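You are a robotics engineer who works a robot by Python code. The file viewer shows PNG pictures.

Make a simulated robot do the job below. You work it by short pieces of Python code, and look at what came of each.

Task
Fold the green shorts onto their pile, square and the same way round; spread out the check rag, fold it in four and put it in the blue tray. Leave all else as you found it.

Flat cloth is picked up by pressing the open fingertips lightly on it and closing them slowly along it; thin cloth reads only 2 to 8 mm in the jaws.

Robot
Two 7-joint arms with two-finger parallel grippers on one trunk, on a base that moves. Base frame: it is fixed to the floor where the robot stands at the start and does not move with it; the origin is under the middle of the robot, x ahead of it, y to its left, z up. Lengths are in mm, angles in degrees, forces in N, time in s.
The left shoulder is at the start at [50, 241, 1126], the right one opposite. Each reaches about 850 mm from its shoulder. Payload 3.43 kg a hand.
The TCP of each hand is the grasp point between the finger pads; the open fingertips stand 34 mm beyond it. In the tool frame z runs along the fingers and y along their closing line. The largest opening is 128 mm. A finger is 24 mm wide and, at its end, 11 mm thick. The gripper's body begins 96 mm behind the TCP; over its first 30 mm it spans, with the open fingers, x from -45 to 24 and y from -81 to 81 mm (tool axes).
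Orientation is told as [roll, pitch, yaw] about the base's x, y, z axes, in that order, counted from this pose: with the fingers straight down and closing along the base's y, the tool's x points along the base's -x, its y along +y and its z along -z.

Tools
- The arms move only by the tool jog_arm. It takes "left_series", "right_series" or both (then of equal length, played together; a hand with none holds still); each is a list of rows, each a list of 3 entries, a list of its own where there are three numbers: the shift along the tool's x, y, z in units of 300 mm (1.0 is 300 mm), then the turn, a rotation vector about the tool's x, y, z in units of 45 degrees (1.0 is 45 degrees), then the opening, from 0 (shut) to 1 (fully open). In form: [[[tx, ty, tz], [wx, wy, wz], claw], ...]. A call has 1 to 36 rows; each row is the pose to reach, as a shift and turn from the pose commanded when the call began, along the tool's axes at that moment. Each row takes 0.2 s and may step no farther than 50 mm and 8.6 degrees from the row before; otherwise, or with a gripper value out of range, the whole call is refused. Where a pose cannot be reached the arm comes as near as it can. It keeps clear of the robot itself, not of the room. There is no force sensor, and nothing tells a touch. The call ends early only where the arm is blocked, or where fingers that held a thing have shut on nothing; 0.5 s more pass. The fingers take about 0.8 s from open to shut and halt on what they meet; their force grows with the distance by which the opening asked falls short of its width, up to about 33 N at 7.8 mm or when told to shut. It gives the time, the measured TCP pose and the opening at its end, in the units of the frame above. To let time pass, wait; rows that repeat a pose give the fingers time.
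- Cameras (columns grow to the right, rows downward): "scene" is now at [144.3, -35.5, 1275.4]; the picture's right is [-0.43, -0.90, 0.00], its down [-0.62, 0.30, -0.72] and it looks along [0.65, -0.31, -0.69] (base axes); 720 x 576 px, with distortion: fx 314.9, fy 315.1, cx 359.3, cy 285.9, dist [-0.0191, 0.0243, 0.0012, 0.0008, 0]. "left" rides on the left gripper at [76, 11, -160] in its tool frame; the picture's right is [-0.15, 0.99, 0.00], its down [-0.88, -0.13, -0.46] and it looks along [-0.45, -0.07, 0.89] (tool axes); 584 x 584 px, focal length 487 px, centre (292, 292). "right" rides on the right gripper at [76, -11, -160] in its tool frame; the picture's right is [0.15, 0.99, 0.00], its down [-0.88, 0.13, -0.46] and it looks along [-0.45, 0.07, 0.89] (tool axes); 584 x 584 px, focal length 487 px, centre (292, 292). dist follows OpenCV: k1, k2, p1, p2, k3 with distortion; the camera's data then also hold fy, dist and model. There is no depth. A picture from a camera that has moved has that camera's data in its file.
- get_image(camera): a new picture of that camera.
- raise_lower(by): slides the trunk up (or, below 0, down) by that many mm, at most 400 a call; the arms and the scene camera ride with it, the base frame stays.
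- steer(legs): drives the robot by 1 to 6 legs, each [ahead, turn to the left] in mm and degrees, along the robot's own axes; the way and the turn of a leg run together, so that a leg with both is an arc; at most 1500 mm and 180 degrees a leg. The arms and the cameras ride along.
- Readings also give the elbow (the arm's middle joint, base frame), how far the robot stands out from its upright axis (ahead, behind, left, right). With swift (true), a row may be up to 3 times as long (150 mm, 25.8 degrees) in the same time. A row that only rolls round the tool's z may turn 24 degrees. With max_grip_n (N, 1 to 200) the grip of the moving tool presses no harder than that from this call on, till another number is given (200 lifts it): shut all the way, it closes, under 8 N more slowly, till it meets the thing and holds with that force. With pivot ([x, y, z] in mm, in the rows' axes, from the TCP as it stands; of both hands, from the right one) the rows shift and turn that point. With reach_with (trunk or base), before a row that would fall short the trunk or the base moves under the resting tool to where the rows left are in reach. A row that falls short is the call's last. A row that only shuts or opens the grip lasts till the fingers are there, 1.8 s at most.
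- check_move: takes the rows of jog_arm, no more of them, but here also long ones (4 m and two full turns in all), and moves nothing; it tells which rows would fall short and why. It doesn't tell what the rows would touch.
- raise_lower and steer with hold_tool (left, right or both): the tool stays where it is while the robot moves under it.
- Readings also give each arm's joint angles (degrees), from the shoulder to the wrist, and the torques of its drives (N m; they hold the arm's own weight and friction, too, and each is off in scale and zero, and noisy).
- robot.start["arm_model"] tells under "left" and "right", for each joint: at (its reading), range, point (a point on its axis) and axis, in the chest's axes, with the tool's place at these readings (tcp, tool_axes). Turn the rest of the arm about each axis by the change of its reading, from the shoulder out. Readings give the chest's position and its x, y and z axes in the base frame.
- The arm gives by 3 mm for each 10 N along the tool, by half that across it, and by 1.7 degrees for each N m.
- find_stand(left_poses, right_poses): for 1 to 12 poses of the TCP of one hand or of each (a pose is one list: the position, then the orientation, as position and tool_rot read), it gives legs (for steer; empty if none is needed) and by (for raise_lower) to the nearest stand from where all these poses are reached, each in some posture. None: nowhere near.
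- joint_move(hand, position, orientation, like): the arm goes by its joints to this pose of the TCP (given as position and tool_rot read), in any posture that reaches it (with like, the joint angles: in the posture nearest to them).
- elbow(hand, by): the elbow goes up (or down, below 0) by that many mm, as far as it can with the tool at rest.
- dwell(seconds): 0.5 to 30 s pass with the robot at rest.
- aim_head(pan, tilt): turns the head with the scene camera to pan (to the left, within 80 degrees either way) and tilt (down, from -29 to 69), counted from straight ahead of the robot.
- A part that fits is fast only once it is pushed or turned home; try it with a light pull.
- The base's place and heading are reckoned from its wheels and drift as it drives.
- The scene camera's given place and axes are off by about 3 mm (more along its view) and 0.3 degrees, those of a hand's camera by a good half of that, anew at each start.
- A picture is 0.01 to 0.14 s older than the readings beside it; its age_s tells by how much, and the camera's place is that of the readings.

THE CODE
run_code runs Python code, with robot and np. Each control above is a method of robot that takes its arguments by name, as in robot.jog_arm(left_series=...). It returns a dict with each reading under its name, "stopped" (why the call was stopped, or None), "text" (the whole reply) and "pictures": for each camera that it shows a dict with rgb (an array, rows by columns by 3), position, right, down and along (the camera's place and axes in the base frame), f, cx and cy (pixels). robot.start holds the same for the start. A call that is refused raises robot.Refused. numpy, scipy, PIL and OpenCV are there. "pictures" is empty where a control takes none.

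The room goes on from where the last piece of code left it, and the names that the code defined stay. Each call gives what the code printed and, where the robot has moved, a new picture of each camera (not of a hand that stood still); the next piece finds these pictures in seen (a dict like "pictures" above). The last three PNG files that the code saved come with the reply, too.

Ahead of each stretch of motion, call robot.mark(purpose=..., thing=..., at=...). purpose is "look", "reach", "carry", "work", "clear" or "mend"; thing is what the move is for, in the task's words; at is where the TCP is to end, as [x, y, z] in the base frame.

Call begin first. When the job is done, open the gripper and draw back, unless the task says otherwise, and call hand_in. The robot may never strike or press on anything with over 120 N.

Request:
begin()

```text
The code runs in /workdir/runs/start0.
clock: 0.0
left_position: [440.1, 16.2, 999.8]
left_tool_rot: [0.0, 0.0, 0.0]
left_gripper_width: 128.0
left_joint angles: [101.6, 14.4, -84.8, 88.9, -78.8, 98.2, -104.2]
left_joint torques: [12.38, 0.93, 5.98, -1.42, 0.04, 0.01, -0.03]
left_elbow: [349.0, 299.0, 1189.0]
right_position: [355.5, -363.6, 970.0]
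right_tool_rot: [0.0, 0.0, -0.1]
right_gripper_width: 128.0
right_joint angles: [-19.6, 110.1, 25.7, 120.3, -71.3, 84.6, -142.7]
right_joint torques: [6.97, 8.27, 5.69, -1.71, 0.07, -0.02, -0.01]
right_elbow: [105.0, -529.0, 1228.0]
trunk travel left (down, up): [-297.0, 104.0]
robot x, y, heading: [-2.3, 4.6, -0.1]
stands out: [480.0, 280.0, 360.0, 600.0]
chest position: [-0.0, 0.0, 1125.8]
chest axes: [[1.0, 0.0, 0.0], [0.0, 1.0, 0.0], [0.0, 0.0, 1.0]]
head pan, tilt: [-25.6, 43.7]
at 0 s; pictures: scene, right, left
```

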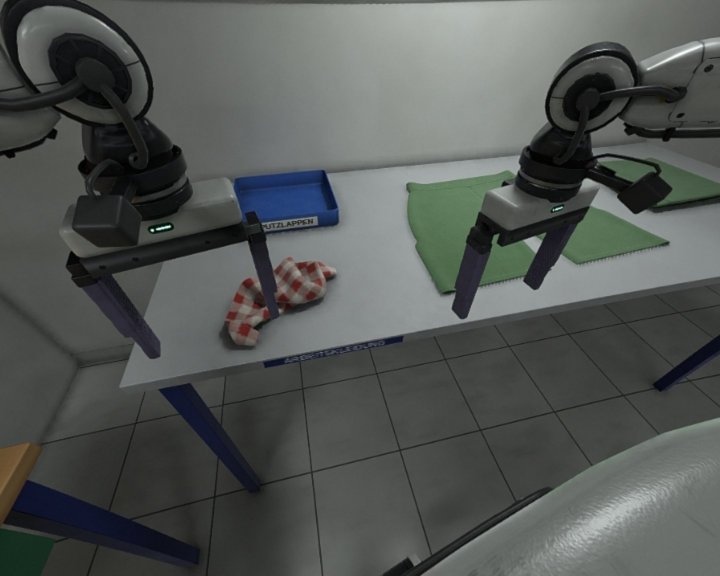

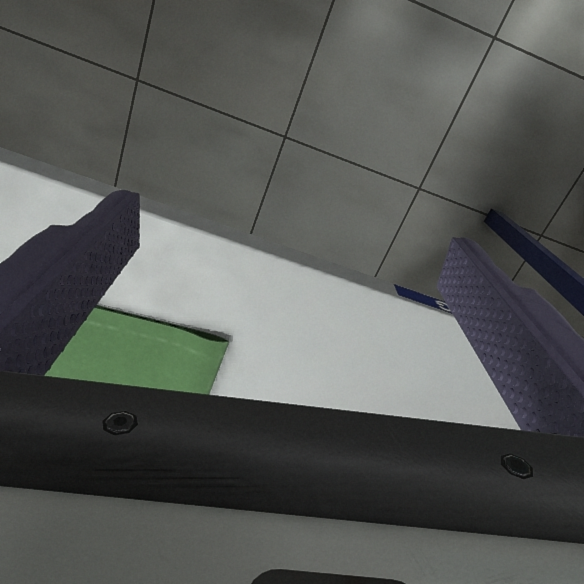

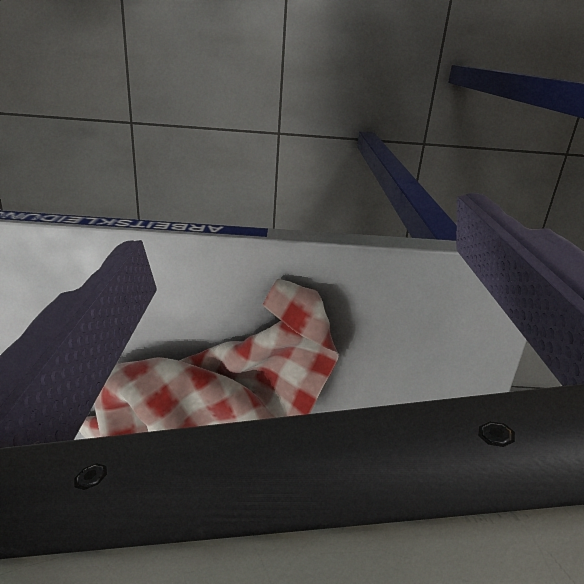

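```python
import numpy as np, cv2
from PIL import Image
s=robot.start
for k,v in s.items():
    if k not in('pictures',): print(k,':',v)
for k,p in s['pictures'].items():
    print(k,{a:b for a,b in p.items() if a!='rgb'})
im=s['pictures']['scene']['rgb']
Image.fromarray(im).resize((1440,1152),Image.LANCZOS).save('a.png')
```

```text
stopped : None
text : clock: 0.0
left_position: [440.1, 16.2, 999.8]
left_tool_rot: [0.0, 0.0, 0.0]
left_gripper_width: 128.0
left_joint angles: [101.6, 14.4, -84.8, 88.9, -78.8, 98.2, -104.2]
left_joint torques: [12.38, 0.93, 5.98, -1.42, 0.04, 0.01, -0.03]
left_elbow: [349.0, 299.0, 1189.0]
right_position: [355.5, -363.6, 970.0]
right_tool_rot: [0.0, 0.0, -0.1]
right_gripper_width: 128.0
right_joint angles: [-19.6, 110.1, 25.7, 120.3, -71.3, 84.6, -142.7]
right_joint torques: [6.97, 8.27, 5.69, -1.71, 0.07, -0.02, -0.01]
right_elbow: [105.0, -529.0, 1228.0]
trunk travel left (down, up): [-297.0, 104.0]
robot x, y, heading: [-2.3, 4.6, -0.1]
stands out: [480.0, 280.0, 360.0, 600.0]
chest position: [-0.0, 0.0, 1125.8]
chest axes: [[1.0, 0.0, 0.0], [0.0, 1.0, 0.0], [0.0, 0.0, 1.0]]
head pan, tilt: [-25.6, 43.7]
clock : 0.0
left_position : [440.1, 16.2, 999.8]
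left_tool_rot : [0.0, 0.0, 0.0]
left_gripper_width : 128.0
left_joint angles : [101.6, 14.4, -84.8, 88.9, -78.8, 98.2, -104.2]
left_joint torques : [12.38, 0.93, 5.98, -1.42, 0.04, 0.01, -0.03]
left_elbow : [349.0, 299.0, 1189.0]
right_position : [355.5, -363.6, 970.0]
right_tool_rot : [0.0, 0.0, -0.1]
right_gripper_width : 128.0
right_joint angles : [-19.6, 110.1, 25.7, 120.3, -71.3, 84.6, -142.7]
right_joint torques : [6.97, 8.27, 5.69, -1.71, 0.07, -0.02, -0.01]
right_elbow : [105.0, -529.0, 1228.0]
trunk travel left (down, up) : [-297.0, 104.0]
robot x, y, heading : [-2.3, 4.6, -0.1]
stands out : [480.0, 280.0, 360.0, 600.0]
chest position : [-0.0, 0.0, 1125.8]
chest axes : [[1.0, 0.0, 0.0], [0.0, 1.0, 0.0], [0.0, 0.0, 1.0]]
head pan, tilt : [-25.6, 43.7]
arm_model : {'left': {'at': [101.62, 14.37, -84.77, 88.89, -78.78, 98.22, -104.15], 'range': [[-66.0, 170.0], [-23.0, 147.0], [-147.0, 147.0], [2.0, 144.0], [-164.0, 164.0], [-115.0, 115.0], [-172.0, 172.0]], 'point': [[50.0, 176.8, 0.0], [50.0, 241.2, 0.0], [138.2, 264.2, 18.1], [348.6, 298.8, 63.3], [390.7, 212.0, 80.8], [440.1, 16.2, 110.0], [440.1, 16.2, 55.0]], 'axis': [[0.0, -1.0, 0.0], [-0.2014, 0.0, 0.9795], [-0.9489, -0.2482, -0.1951], [0.2227, -0.0883, -0.9709], [-0.242, 0.9597, -0.1428], [0.9696, 0.2445, -0.0001], [0.0002, -0.0001, 1.0]], 'slides': [False, False, False, False, False, False, False], 'tcp': [440.1, 16.2, -126.0], 'tool_axes': [[-1.0, 0.0, 0.0002], [0.0, 1.0, 0.0001], [-0.0002, 0.0001, -1.0]]}, 'right': {'at': [-19.65, 110.05, 25.7, 120.27, -71.32, 84.64, -142.69], 'range': [[-66.0, 170.0], [-23.0, 147.0], [-147.0, 147.0], [2.0, 144.0], [-164.0, 164.0], [-115.0, 115.0], [-172.0, 172.0]], 'point': [[50.0, -176.7, 0.0], [50.0, -241.1, 0.0], [60.7, -328.5, 30.0], [105.5, -529.4, 101.7], [193.5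, -486.3, 99.2], [355.3, -363.5, 80.2], [355.3, -363.5, 25.2]], 'axis': [[0.0, -1.0, 0.0], [-0.9418, 0.0, 0.3362], [0.1153, -0.9394, 0.3229], [-0.1237, 0.309, 0.943], [0.7931, 0.6019, -0.0932], [-0.6046, 0.7965, -0.0006], [0.0006, -0.0003, -1.0]], 'slides': [False, False, False, False, False, False, False], 'tcp': [355.5, -363.6, -155.8], 'tool_axes': [[-1.0, 0.0019, -0.0006], [0.0019, 1.0, -0.0003], [0.0006, -0.0003, -1.0]]}}
scene {'position': array([ 144.3,  -35.5, 1275.4]), 'right': array([-0.4319, -0.9019,  0.    ]), 'down': array([-0.6228,  0.2982, -0.7233]), 'along': array([ 0.6524, -0.3124, -0.6905]), 'f': 314.9, 'cx': 359.3, 'cy': 285.9, 'fy': 315.1, 'dist': array([-0.0191,  0.0243,  0.0012,  0.0008,  0.    ]), 'model': 'radial', 'age_s': 0.101}
right {'position': array([ 279. , -374.7, 1129. ]), 'right': array([-0.1457,  0.9893, -0.0015]), 'down': array([0.8808, 0.1304, 0.4553]), 'along': array([ 0.4506,  0.0651, -0.8904]), 'f': 487.4, 'cx': 292.0, 'cy': 292.0, 'age_s': 0.089}
left {'position': array([ 364.3,   28. , 1159.5]), 'right': array([ 0.1453,  0.9894, -0.001 ]), 'down': array([ 0.8811, -0.1288,  0.455 ]), 'along': array([ 0.4501, -0.067 , -0.8905]), 'f': 487.4, 'cx': 292.0, 'cy': 292.0, 'age_s': 0.089}
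at 0 s; pictures: a.png
```

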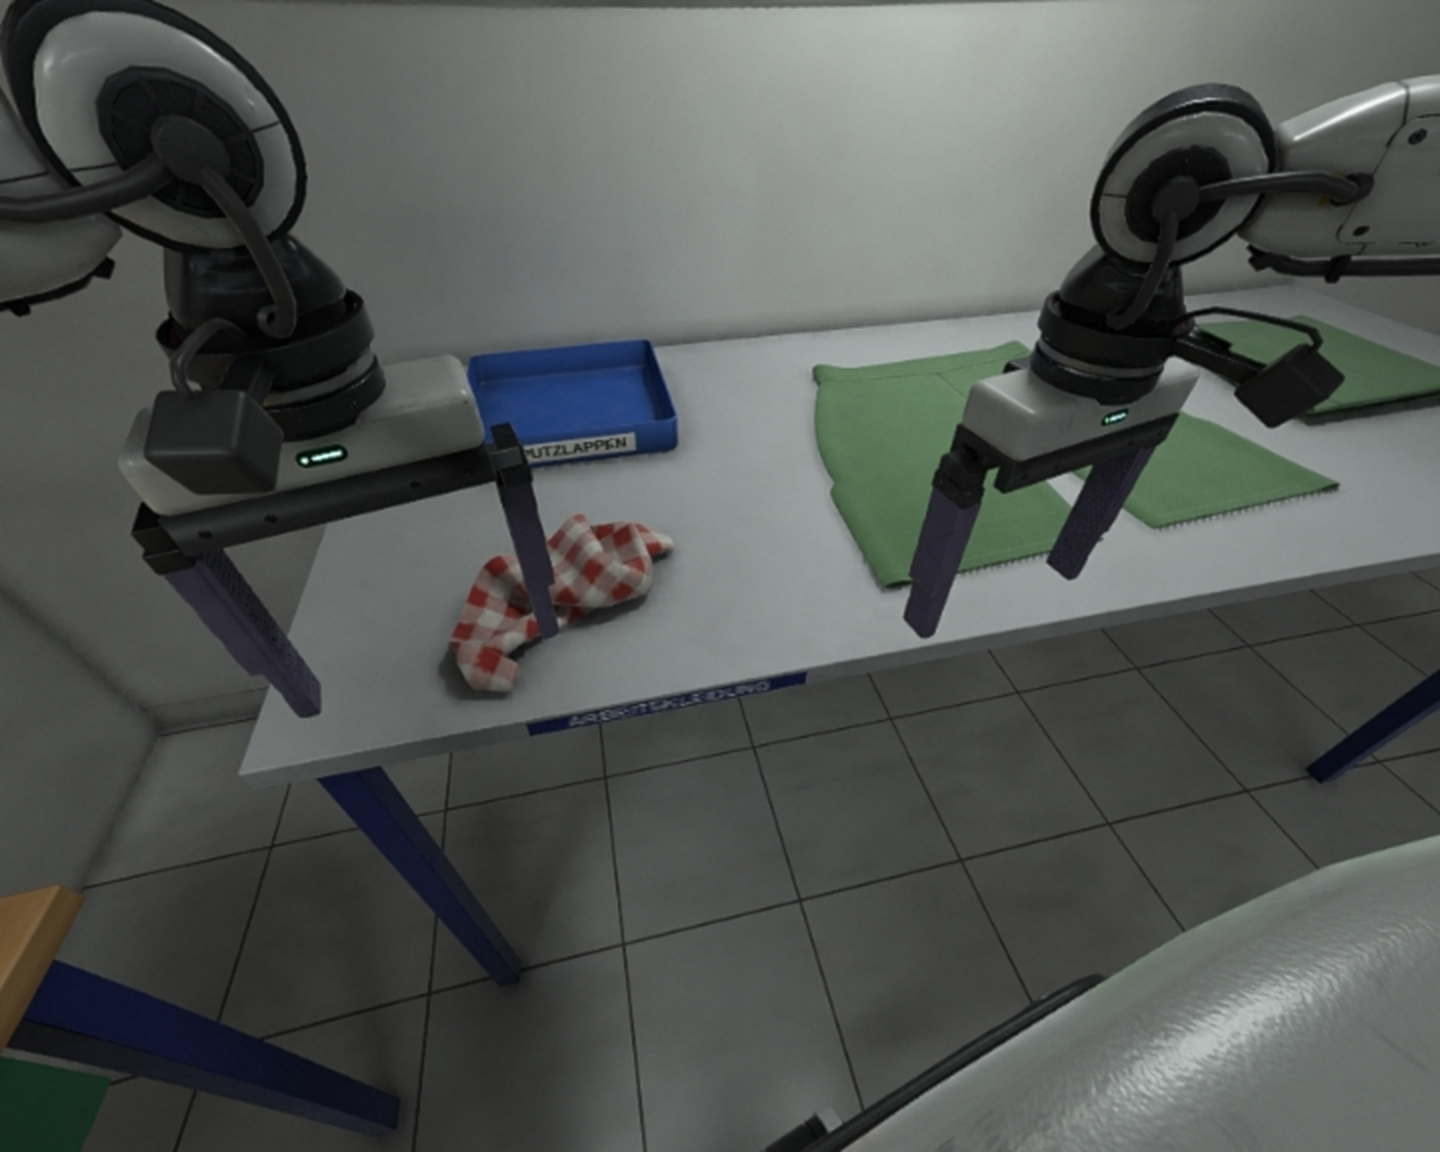

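```python
open('h.py','w').write('''
import numpy as np, cv2
from PIL import Image, ImageDraw
from scipy.spatial.transform import Rotation as Rot
def Kof(p): return np.array([[p['f'],0,p['cx']],[0,p.get('fy',p['f']),p['cy']],[0,0,1.]])
def Rof(p): return np.array([p['right'],p['down'],p['along']],float)
def dof(p): return np.array(p.get('dist',np.zeros(5)),float)
def ray(p,u,v):
    q=cv2.undistortPoints(np.array([[[u,v]]],float),Kof(p),dof(p))[0,0]
    d=Rof(p).T@np.array([q[0],q[1],1.]); return np.array(p['position'],float),d/np.linalg.norm(d)
def onz(p,u,v,z):
    o,d=ray(p,u,v); return o+d*(z-o[2])/d[2]
def proj(p,P):
    P=np.atleast_2d(np.array(P,float)); c=(P-np.array(p['position']))@Rof(p).T
    x=c[:,0]/c[:,2]; y=c[:,1]/c[:,2]; k1,k2,p1,p2,k3=dof(p); r2=x*x+y*y
    g=1+k1*r2+k2*r2*r2+k3*r2**3
    xd=x*g+2*p1*x*y+p2*(r2+2*x*x); yd=y*g+p1*(r2+2*y*y)+2*p2*x*y
    K=Kof(p); uv=np.stack([K[0,0]*xd+K[0,2],K[1,1]*yd+K[1,2]],1)
    uv[(c[:,2]<=1)|(r2>3.5)]=-1e4
    return uv
def tri(*obs):
    A=np.zeros((3,3));b=np.zeros(3);rs=[]
    for p,u,v in obs:
        o,d=ray(p,u,v);M=np.eye(3)-np.outer(d,d);A+=M;b+=M@o;rs.append((o,M))
    X=np.linalg.solve(A,b); return X,[float(np.linalg.norm(M@(X-o))) for o,M in rs]
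def ortho(p,z,x0,x1,y0,y1,s=1.0,grid=50,name=None,gain=1.0,marks=()):
    # up = +x, left = +y
    xs=np.arange(x1,x0,-1/s); ys=np.arange(y1,y0,-1/s)
    X,Y=np.meshgrid(xs,ys,indexing='ij'); P=np.stack([X.ravel(),Y.ravel(),np.full(X.size,z)],1)
    uv=proj(p,P).reshape(X.shape+(2,)).astype(np.float32)
    im=cv2.remap(np.ascontiguousarray(p['rgb']),uv[...,0],uv[...,1],cv2.INTER_CUBIC)
    im=np.clip(im*gain,0,255).astype(np.uint8)
    if name:
        I=Image.fromarray(im);D=ImageDraw.Draw(I,'RGBA')
        if grid:
            for x in range(int(np.ceil(x0/grid)*grid),int(x1)+1,grid):
                r=(x1-x)*s;D.line([(0,r),(I.width,r)],fill=(255,255,0,60));D.text((2,r-11),str(x),fill=(255,255,0,255))
            for y in range(int(np.ceil(y0/grid)*grid),int(y1)+1,grid):
                c=(y1-y)*s;D.line([(c,0),(c,I.height)],fill=(255,255,0,60));D.text((c+2,2),str(y),fill=(255,255,0,255))
        for m in marks:
            c=(y1-m[1])*s;r=(x1-m[0])*s;D.ellipse([c-3,r-3,c+3,r+3],outline=(255,0,255,255))
        I.save(name)
    return im
def crop(p,u0,v0,u1,v1,k,name,gain=1.0,step=20):
    im=np.clip(p['rgb'][v0:v1,u0:u1]*gain,0,255).astype(np.uint8)
    I=Image.fromarray(im).resize(((u1-u0)*k,(v1-v0)*k),Image.BICUBIC);D=ImageDraw.Draw(I,'RGBA')
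    for u in range(-(-u0//step)*step,u1,step):
        c=(u-u0+.5)*k;D.line([(c,0),(c,8)],fill=(255,255,0,255));D.text((c+2,8),str(u),fill=(255,255,0,255))
    for v in range(-(-v0//step)*step,v1,step):
        r=(v-v0+.5)*k;D.line([(0,r),(8,r)],fill=(255,255,0,255));D.text((10,r-5),str(v),fill=(255,255,0,255))
    I.save(name)
''')
exec(open('h.py').read())
P0=robot.start['pictures']
sc,L,R=P0['scene'],P0['left'],P0['right']
print(tri((sc,264,362.5),(L,268,228)))
print(tri((sc,402.5,336.5),(R,394,285)))
print(tri((sc,444,293),(R,229,340)))
crop(sc,200,240,470,390,5,'a.png',1.3)
crop(R,180,260,480,400,4,'b.png',1.2)
crop(L,180,190,480,430,4,'c.png',1.2)
```

```text
(array([490.43139878, -13.27671168, 797.98636537]), [3.928347429091364, 3.9283474290914087])
(array([ 438.5131401 , -270.45748459,  786.90945985]), [3.8556976419047566, 3.8556976419046673])
(array([ 485.38833631, -393.30427086,  814.49150187]), [0.4446608144446689, 0.44466081444467015])
at 0 s; pictures: a.png, b.png, c.png
```

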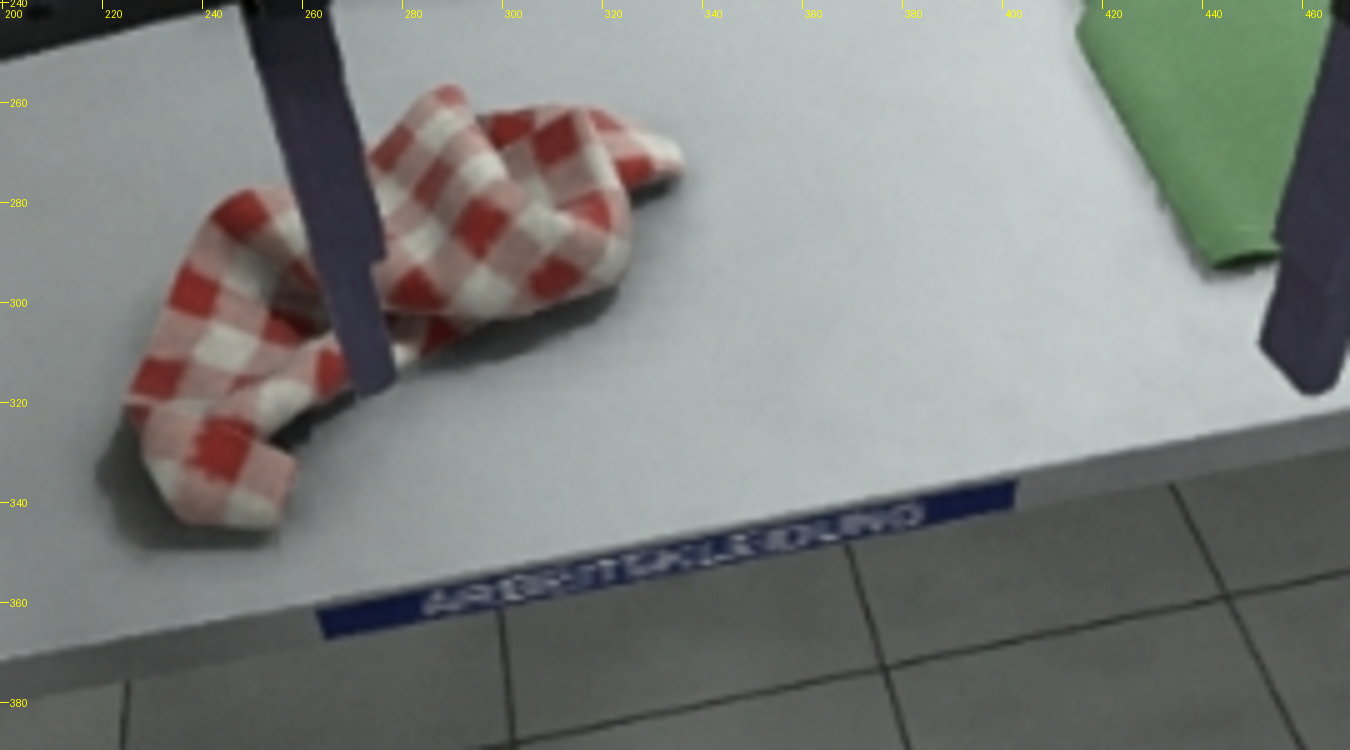

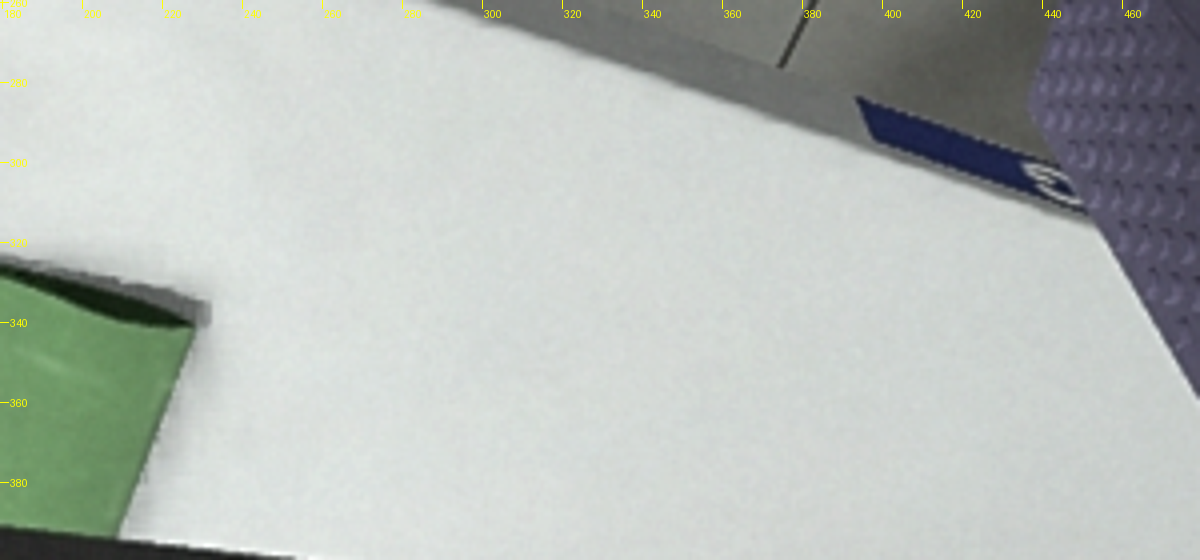

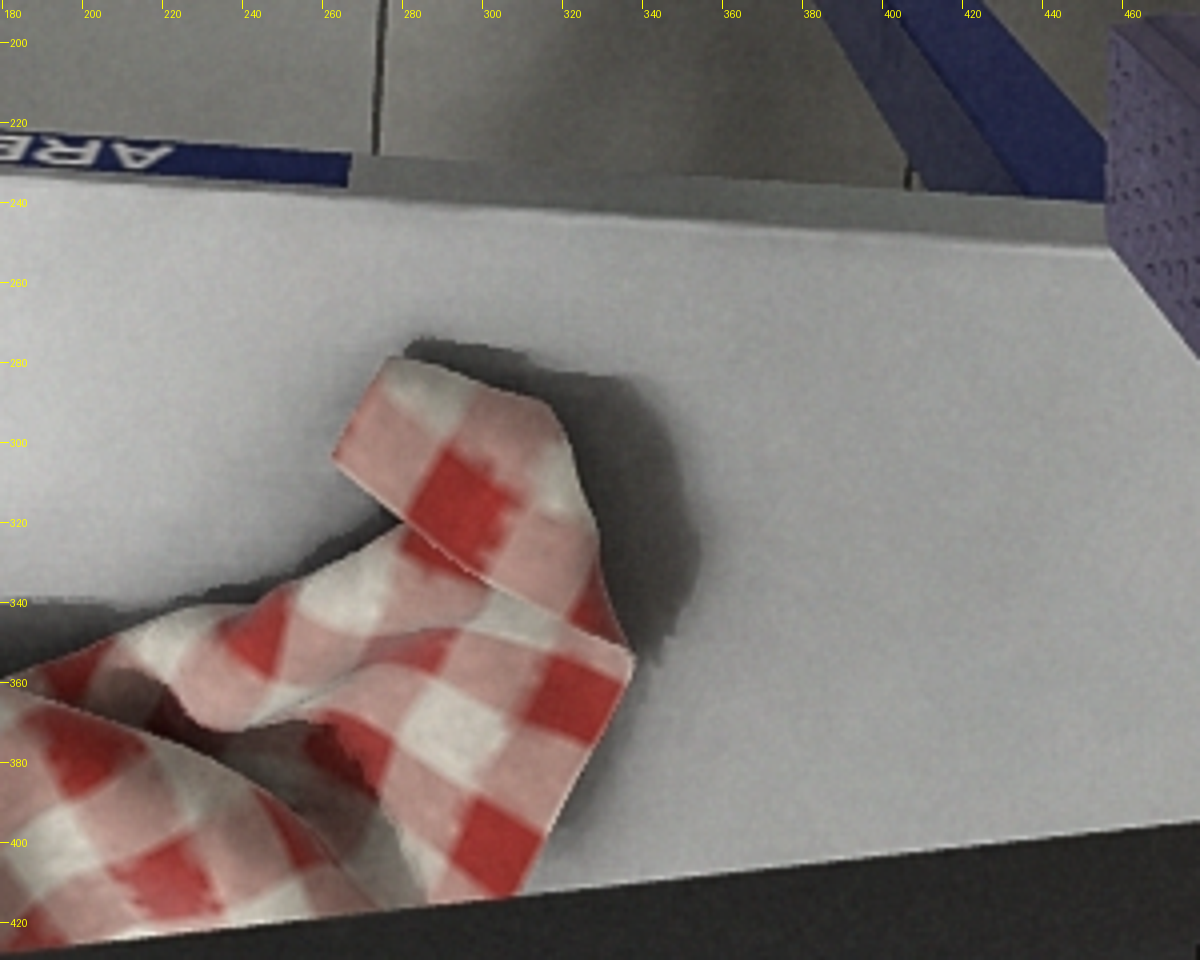

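```python
print(tri((sc,262.7,361.7),(L,266,235.7)), tri((sc,264.3,367),(L,267,227.5)))
print(tri((sc,402.3,335.3),(R,398,294)), tri((sc,402.3,340.6),(R,393,283)))
print(tri((sc,442,292.5),(R,227.5,341)))
print(tri((sc,258,331.5),(L,262.5,303.5)))
ortho(sc,812,250,1250,-1500,350,0.8,100,'a.png',1.3)
crop(sc,390,120,720,310,4,'b.png',1.3)
```

```text
(array([496.65671084, -13.82182842, 794.71172248]), [1.3430709466962731, 1.3430709466962023]) (array([494.77508888, -13.31517437, 780.72563488]), [1.284547792073823, 1.2845477920737678])
(array([ 439.84234641, -268.38090167,  793.70917614]), [1.3345894858887264, 1.334589485888863]) (array([ 438.6478685 , -269.59155653,  777.51133069]), [1.53492680571799, 1.5349268057179457])
(array([ 491.54698968, -394.66412345,  808.59191947]), [0.5508688373246817, 0.5508688373248859])
(array([540.48415038, -22.33104129, 825.32759284]), [1.0930295183769736, 1.0930295183769954])
at 0 s; pictures: a.png, b.png
```

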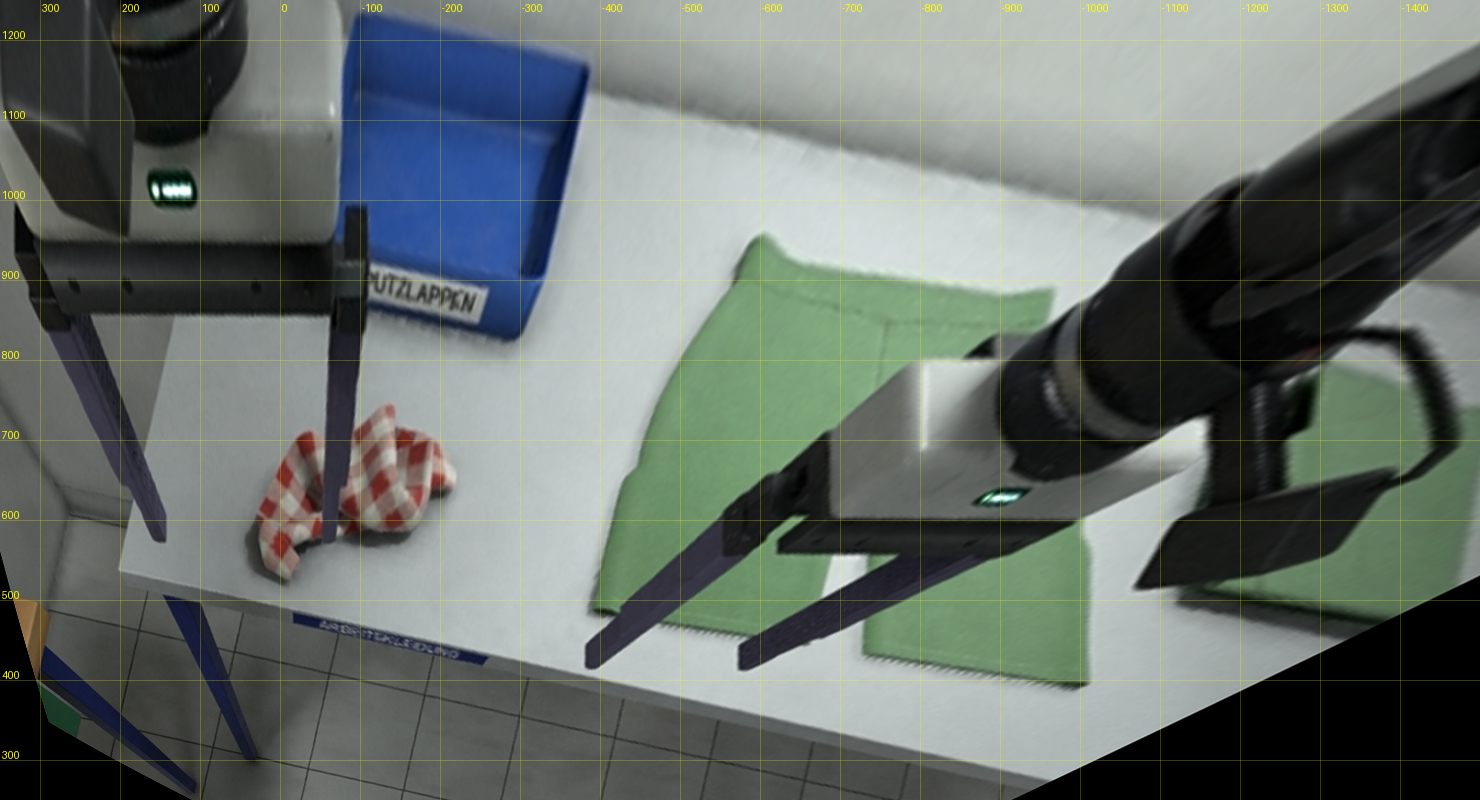

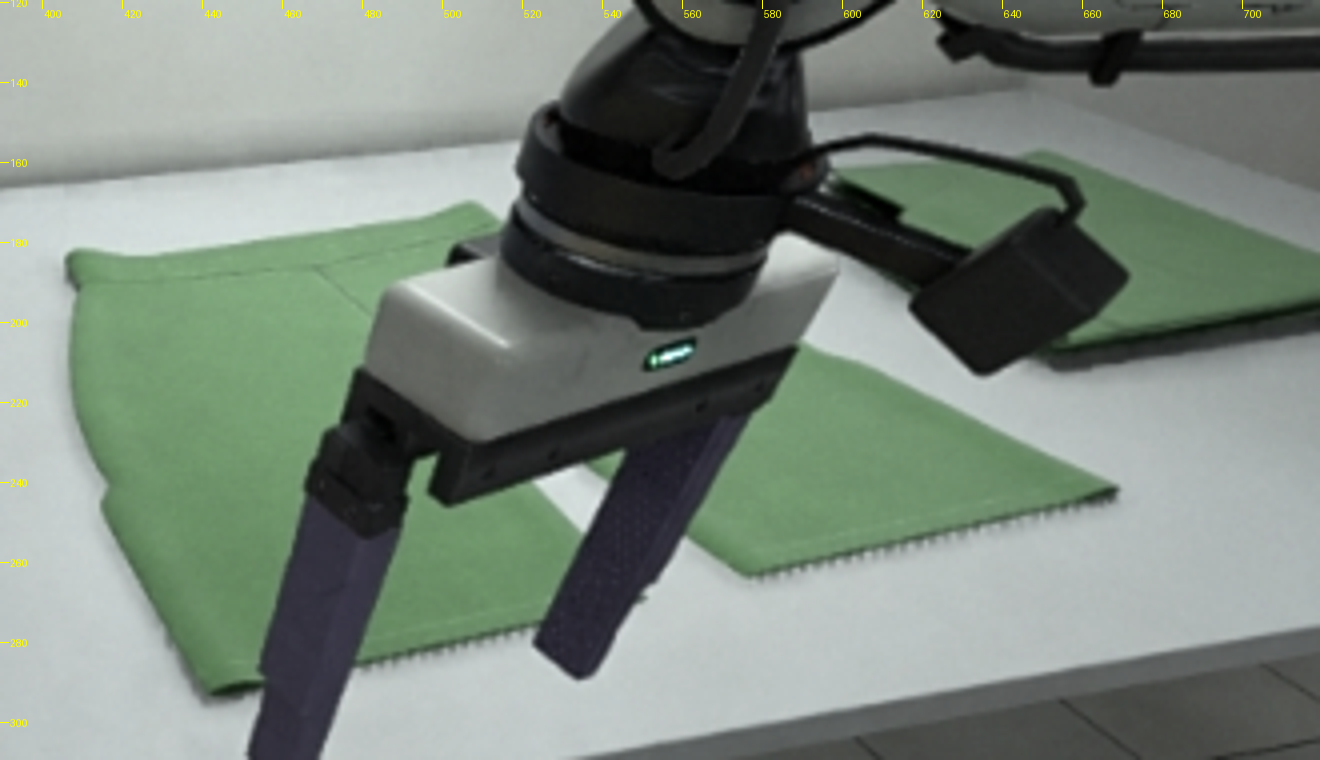

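```python
robot.mark(purpose="look",thing="pile of green shorts and the floor along the table",at=[355,-364,970])
r=robot.aim_head(pan=-72,tilt=38)
print(r['text'])
p=robot.get_image(camera='scene')['pictures']['scene']
sc1=p
Image.fromarray(p['rgb']).resize((1440,1152),Image.LANCZOS).save('a.png')
```

```text
clock: 1.5
left_position: [440.1, 16.3, 999.8]
left_tool_rot: [0.0, 0.0, 0.0]
left_gripper_width: 128.0
left_joint angles: [101.6, 14.4, -84.8, 88.9, -78.8, 98.2, -104.1]
left_joint torques: [12.36, 0.73, 5.73, -1.39, 0.07, 0.0, -0.06]
left_elbow: [349.0, 299.0, 1189.0]
right_position: [355.5, -363.6, 970.0]
right_tool_rot: [0.0, 0.0, -0.1]
right_gripper_width: 128.0
right_joint angles: [-19.6, 110.1, 25.7, 120.3, -71.3, 84.6, -142.7]
right_joint torques: [6.94, 8.26, 5.69, -1.73, 0.06, -0.02, -0.01]
right_elbow: [105.0, -529.0, 1228.0]
trunk travel left (down, up): [-297.0, 104.0]
robot x, y, heading: [-2.3, 4.6, -0.1]
stands out: [480.0, 280.0, 360.0, 600.0]
chest position: [-0.0, 0.0, 1125.8]
chest axes: [[1.0, 0.0, 0.0], [0.0, 1.0, 0.0], [0.0, 0.0, 1.0]]
head pan, tilt: [-72.0, 38.0]
at 2 s; pictures: scene, a.png
```

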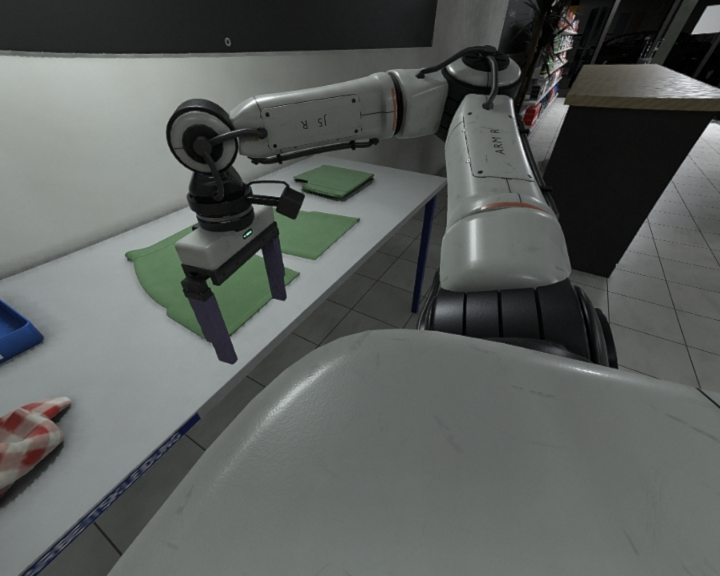

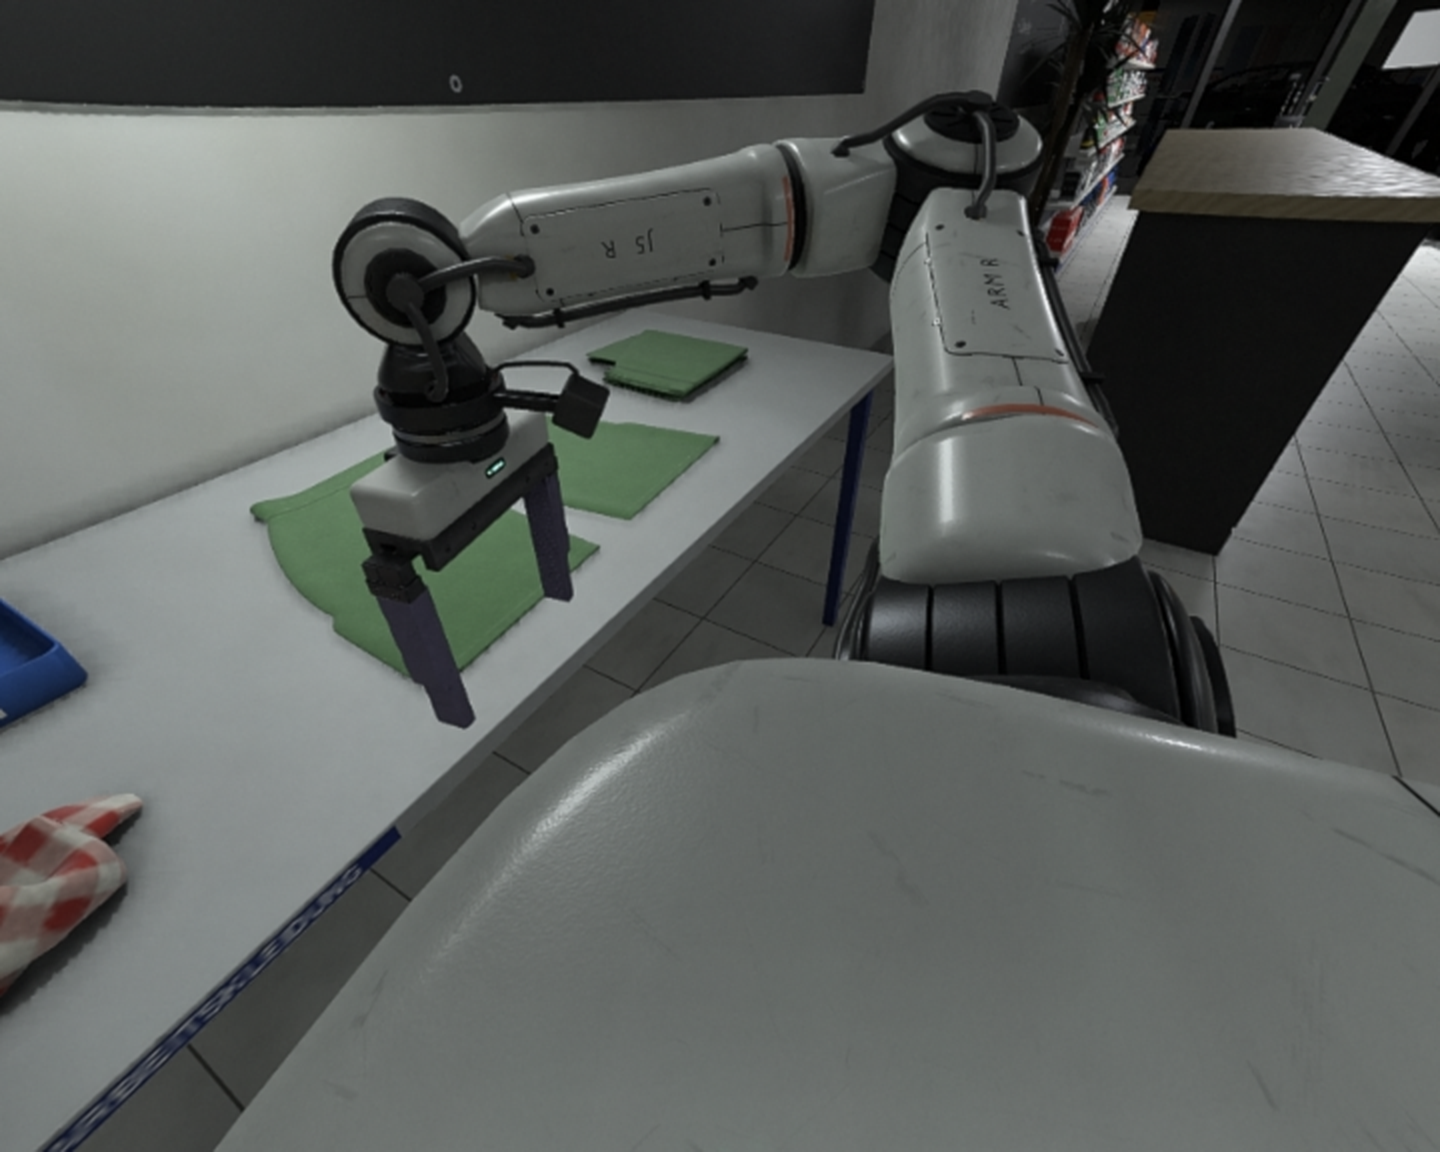

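```python
ZT=798
for nm,p,u,v,z in [('tbl L corner',sc,120,386,ZT),('tbl R corner',sc1,446,179,ZT),('edge',sc1,100,504,ZT),('edge',sc1,300,311,ZT),('leg R floor',sc1,415,312,0),('leg L floor',sc,257,491,0),('leg R floor',sc,660,389,0),('counter',sc1,609,277,0),('counter',sc1,572,269,0),('bench leg',sc,195,562,0),('far',sc,330,174,ZT),('far',sc,640,143,ZT)]:
    print(nm,onz(p,u,v,z).round())
ortho(sc1,ZT+5,100,1100,-1900,-300,0.9,100,'a.png',1.3)
crop(sc1,280,150,390,215,12,'b.png',1.5,10)
```

```text
tbl L corner [551. 208. 798.]
tbl R corner [  160. -1531.   798.]
edge [ 471. -123.  798.]
edge [ 388. -544.  798.]
leg R floor [  208. -1508.     0.]
leg L floor [569. 158.   0.]
leg R floor [  202. -1512.     0.]
counter [-1000. -2274.     0.]
counter [ -779. -2303.     0.]
bench leg [469. 365.  -0.]
far [1154. -404.  798.]
far [  869. -1673.   798.]
at 2 s; pictures: a.png, b.png
```

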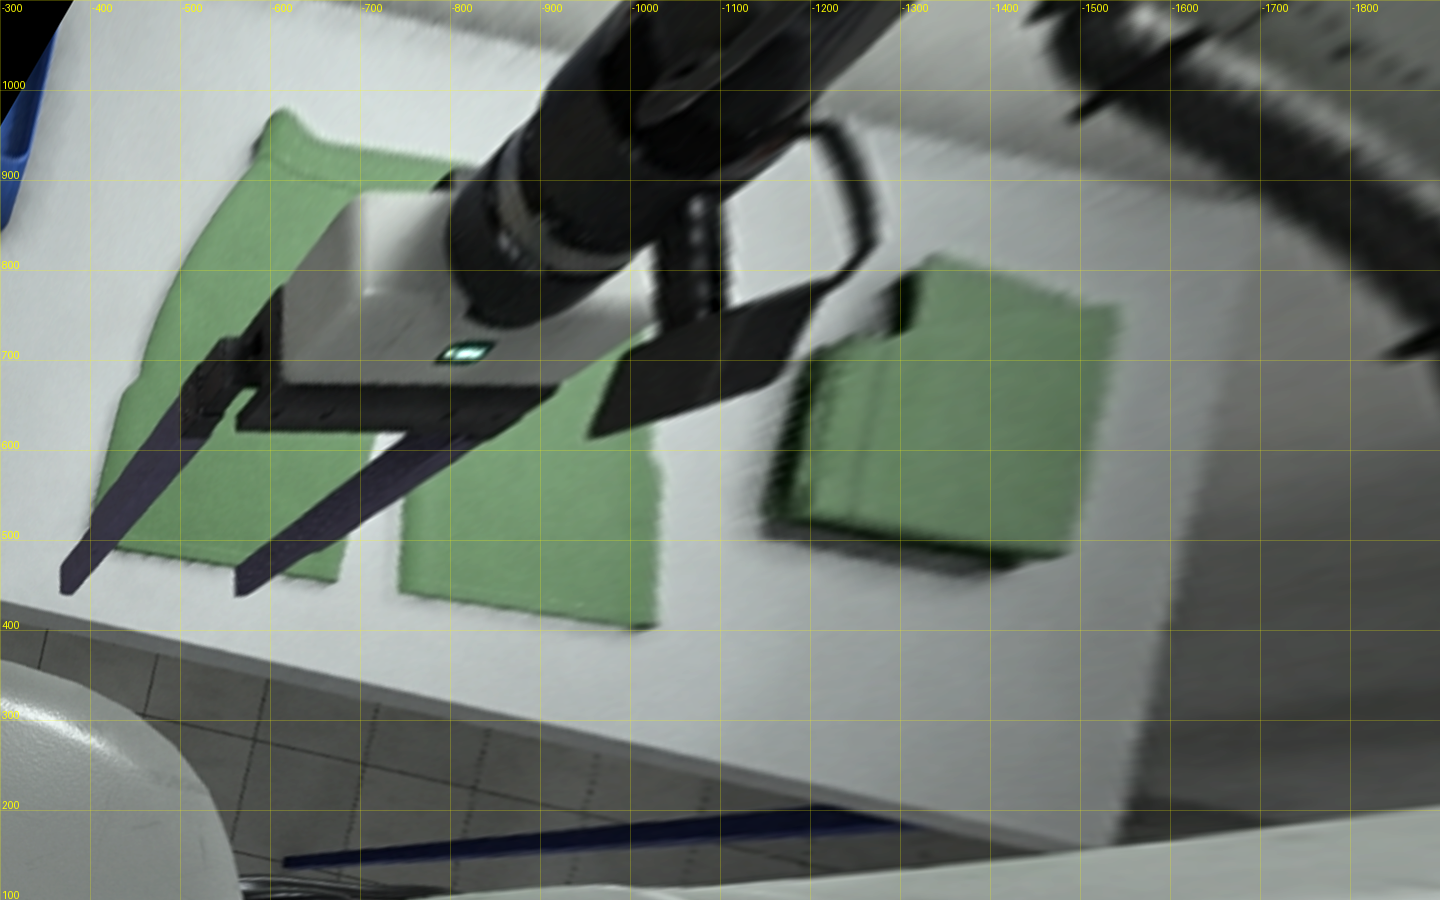

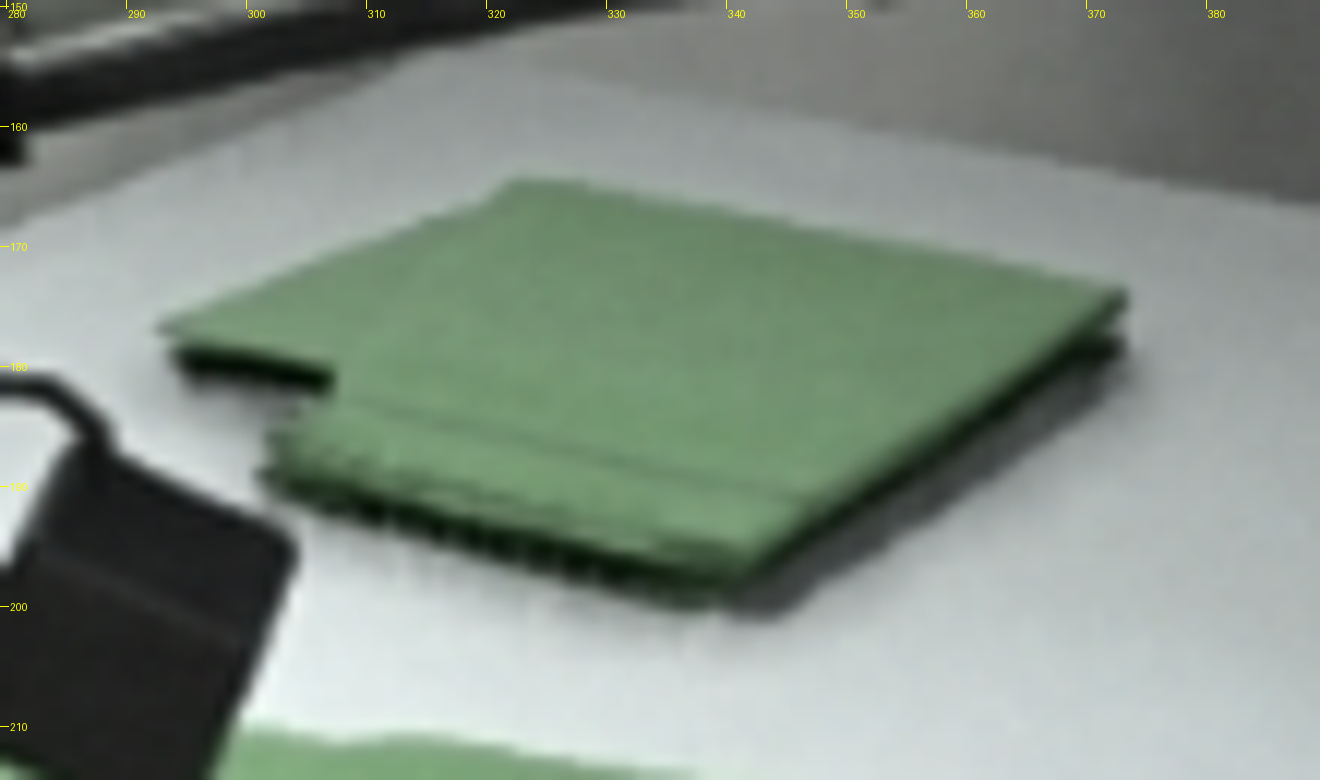

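```python
robot.mark(purpose="look",thing="room between the base and the table",at=[355,-364,970])
r=robot.aim_head(pan=0,tilt=66)
p=robot.get_image(camera='scene')['pictures']['scene']
sc2=p
print({a:b for a,b in p.items() if a!='rgb'})
Image.fromarray(np.clip(p['rgb']*1.4,0,255).astype(np.uint8)).resize((1440,1152),Image.LANCZOS).save('a.png')
```

```text
{'position': array([ 1.2950e+02, -1.0000e-01,  1.2475e+03]), 'right': array([-0.0018, -1.    ,  0.    ]), 'down': array([-0.9133,  0.0017, -0.4072]), 'along': array([ 4.072e-01, -7.000e-04, -9.133e-01]), 'f': 314.9, 'cx': 359.3, 'cy': 285.9, 'fy': 315.1, 'dist': array([-0.0191,  0.0243,  0.0012,  0.0008,  0.    ]), 'model': 'radial', 'age_s': 0.101}
at 3 s; pictures: scene, a.png
```

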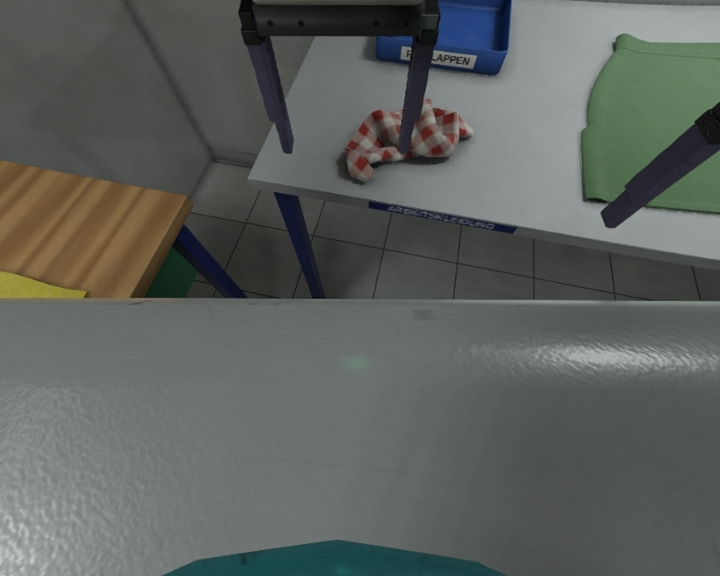

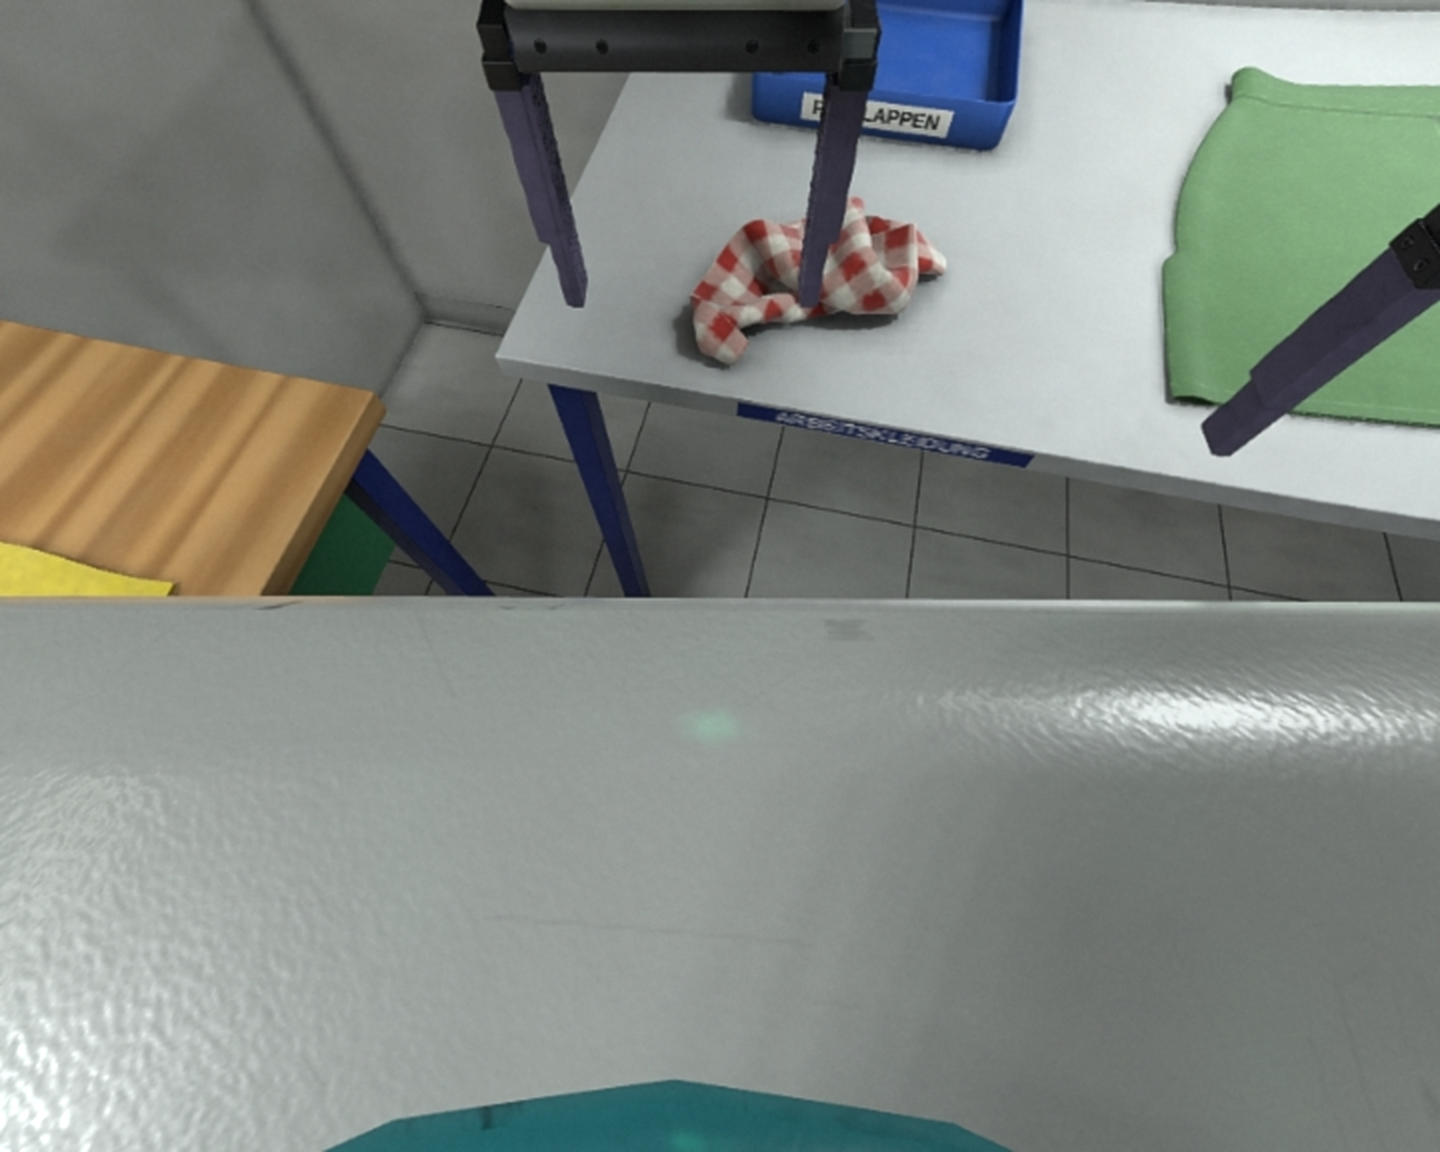

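```python
open('m.py','w').write('''
R0=np.diag([-1.,1,-1])
def Rrpy(r): return Rot.from_euler('xyz',r,degrees=True).as_matrix()@R0
def rpyR(R): return Rot.from_matrix(R@R0.T).as_euler('xyz',degrees=True)
def row(p0,Ra,p,Rb,g):
    return [list(map(float,Ra.T@(np.array(p,float)-p0)/300)),list(map(float,np.degrees(Rot.from_matrix(Ra.T@Rb).as_rotvec())/45)),float(g)]
''')
exec(open('m.py').read())
st=r
print(onz(sc2,190,197,750),onz(sc2,130,298,750), tri((sc2,188,196),(sc,30,443)))
p0=np.array(st['left_position']);Ra=Rrpy(st['left_tool_rot'])
rows=[row(p0,Ra,[400,16,800],Ra,0)]+[row(p0,Ra,[x,16,760],Ra,0) for x in range(380,80,-20)]
c=robot.check_move(left_series=rows)
print(c['text'])
print(c.keys())
for x in (700,900,1100,1300):
    f=robot.find_stand(left_poses=[[x,-100,832,0,0,-12]])
    print(x,f['text'])
```

```text
[545.91864413 336.469337   750.        ] [329.77918996 391.54536555 750.        ] (array([470.68115574, 278.18014314, 843.84648654]), [1.362014057805819, 1.3620140578055757])
left hand would fall short: row 10, 11, 12, 13, 14, 15, 16 (row 10: the arm would meet the robot's body; short by 19.0 mm and 0.0 degrees; no clear posture reaches the last pose from here; it does with the base -200.0 mm ahead and 0.0 to the left; with reach_with the robot looks for a place from which the rows are in reach)
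dict_keys(['stopped', 'text', 'left hand would fall short', 'pictures'])
700 legs: [[0.0, -33.7], [270.4, 0.0], [0.0, 33.7]]
by: 0.0
900 legs: [[0.0, -14.0], [309.2, 0.0], [0.0, -16.0]]
by: 0.0
1100 legs: [[0.0, 18.4], [948.7, 0.0], [0.0, -108.4]]
by: 0.0
1300 legs: [[0.0, 18.4], [948.7, 0.0], [0.0, -108.4]]
by: 0.0
at 3 s; pictures: scene
```

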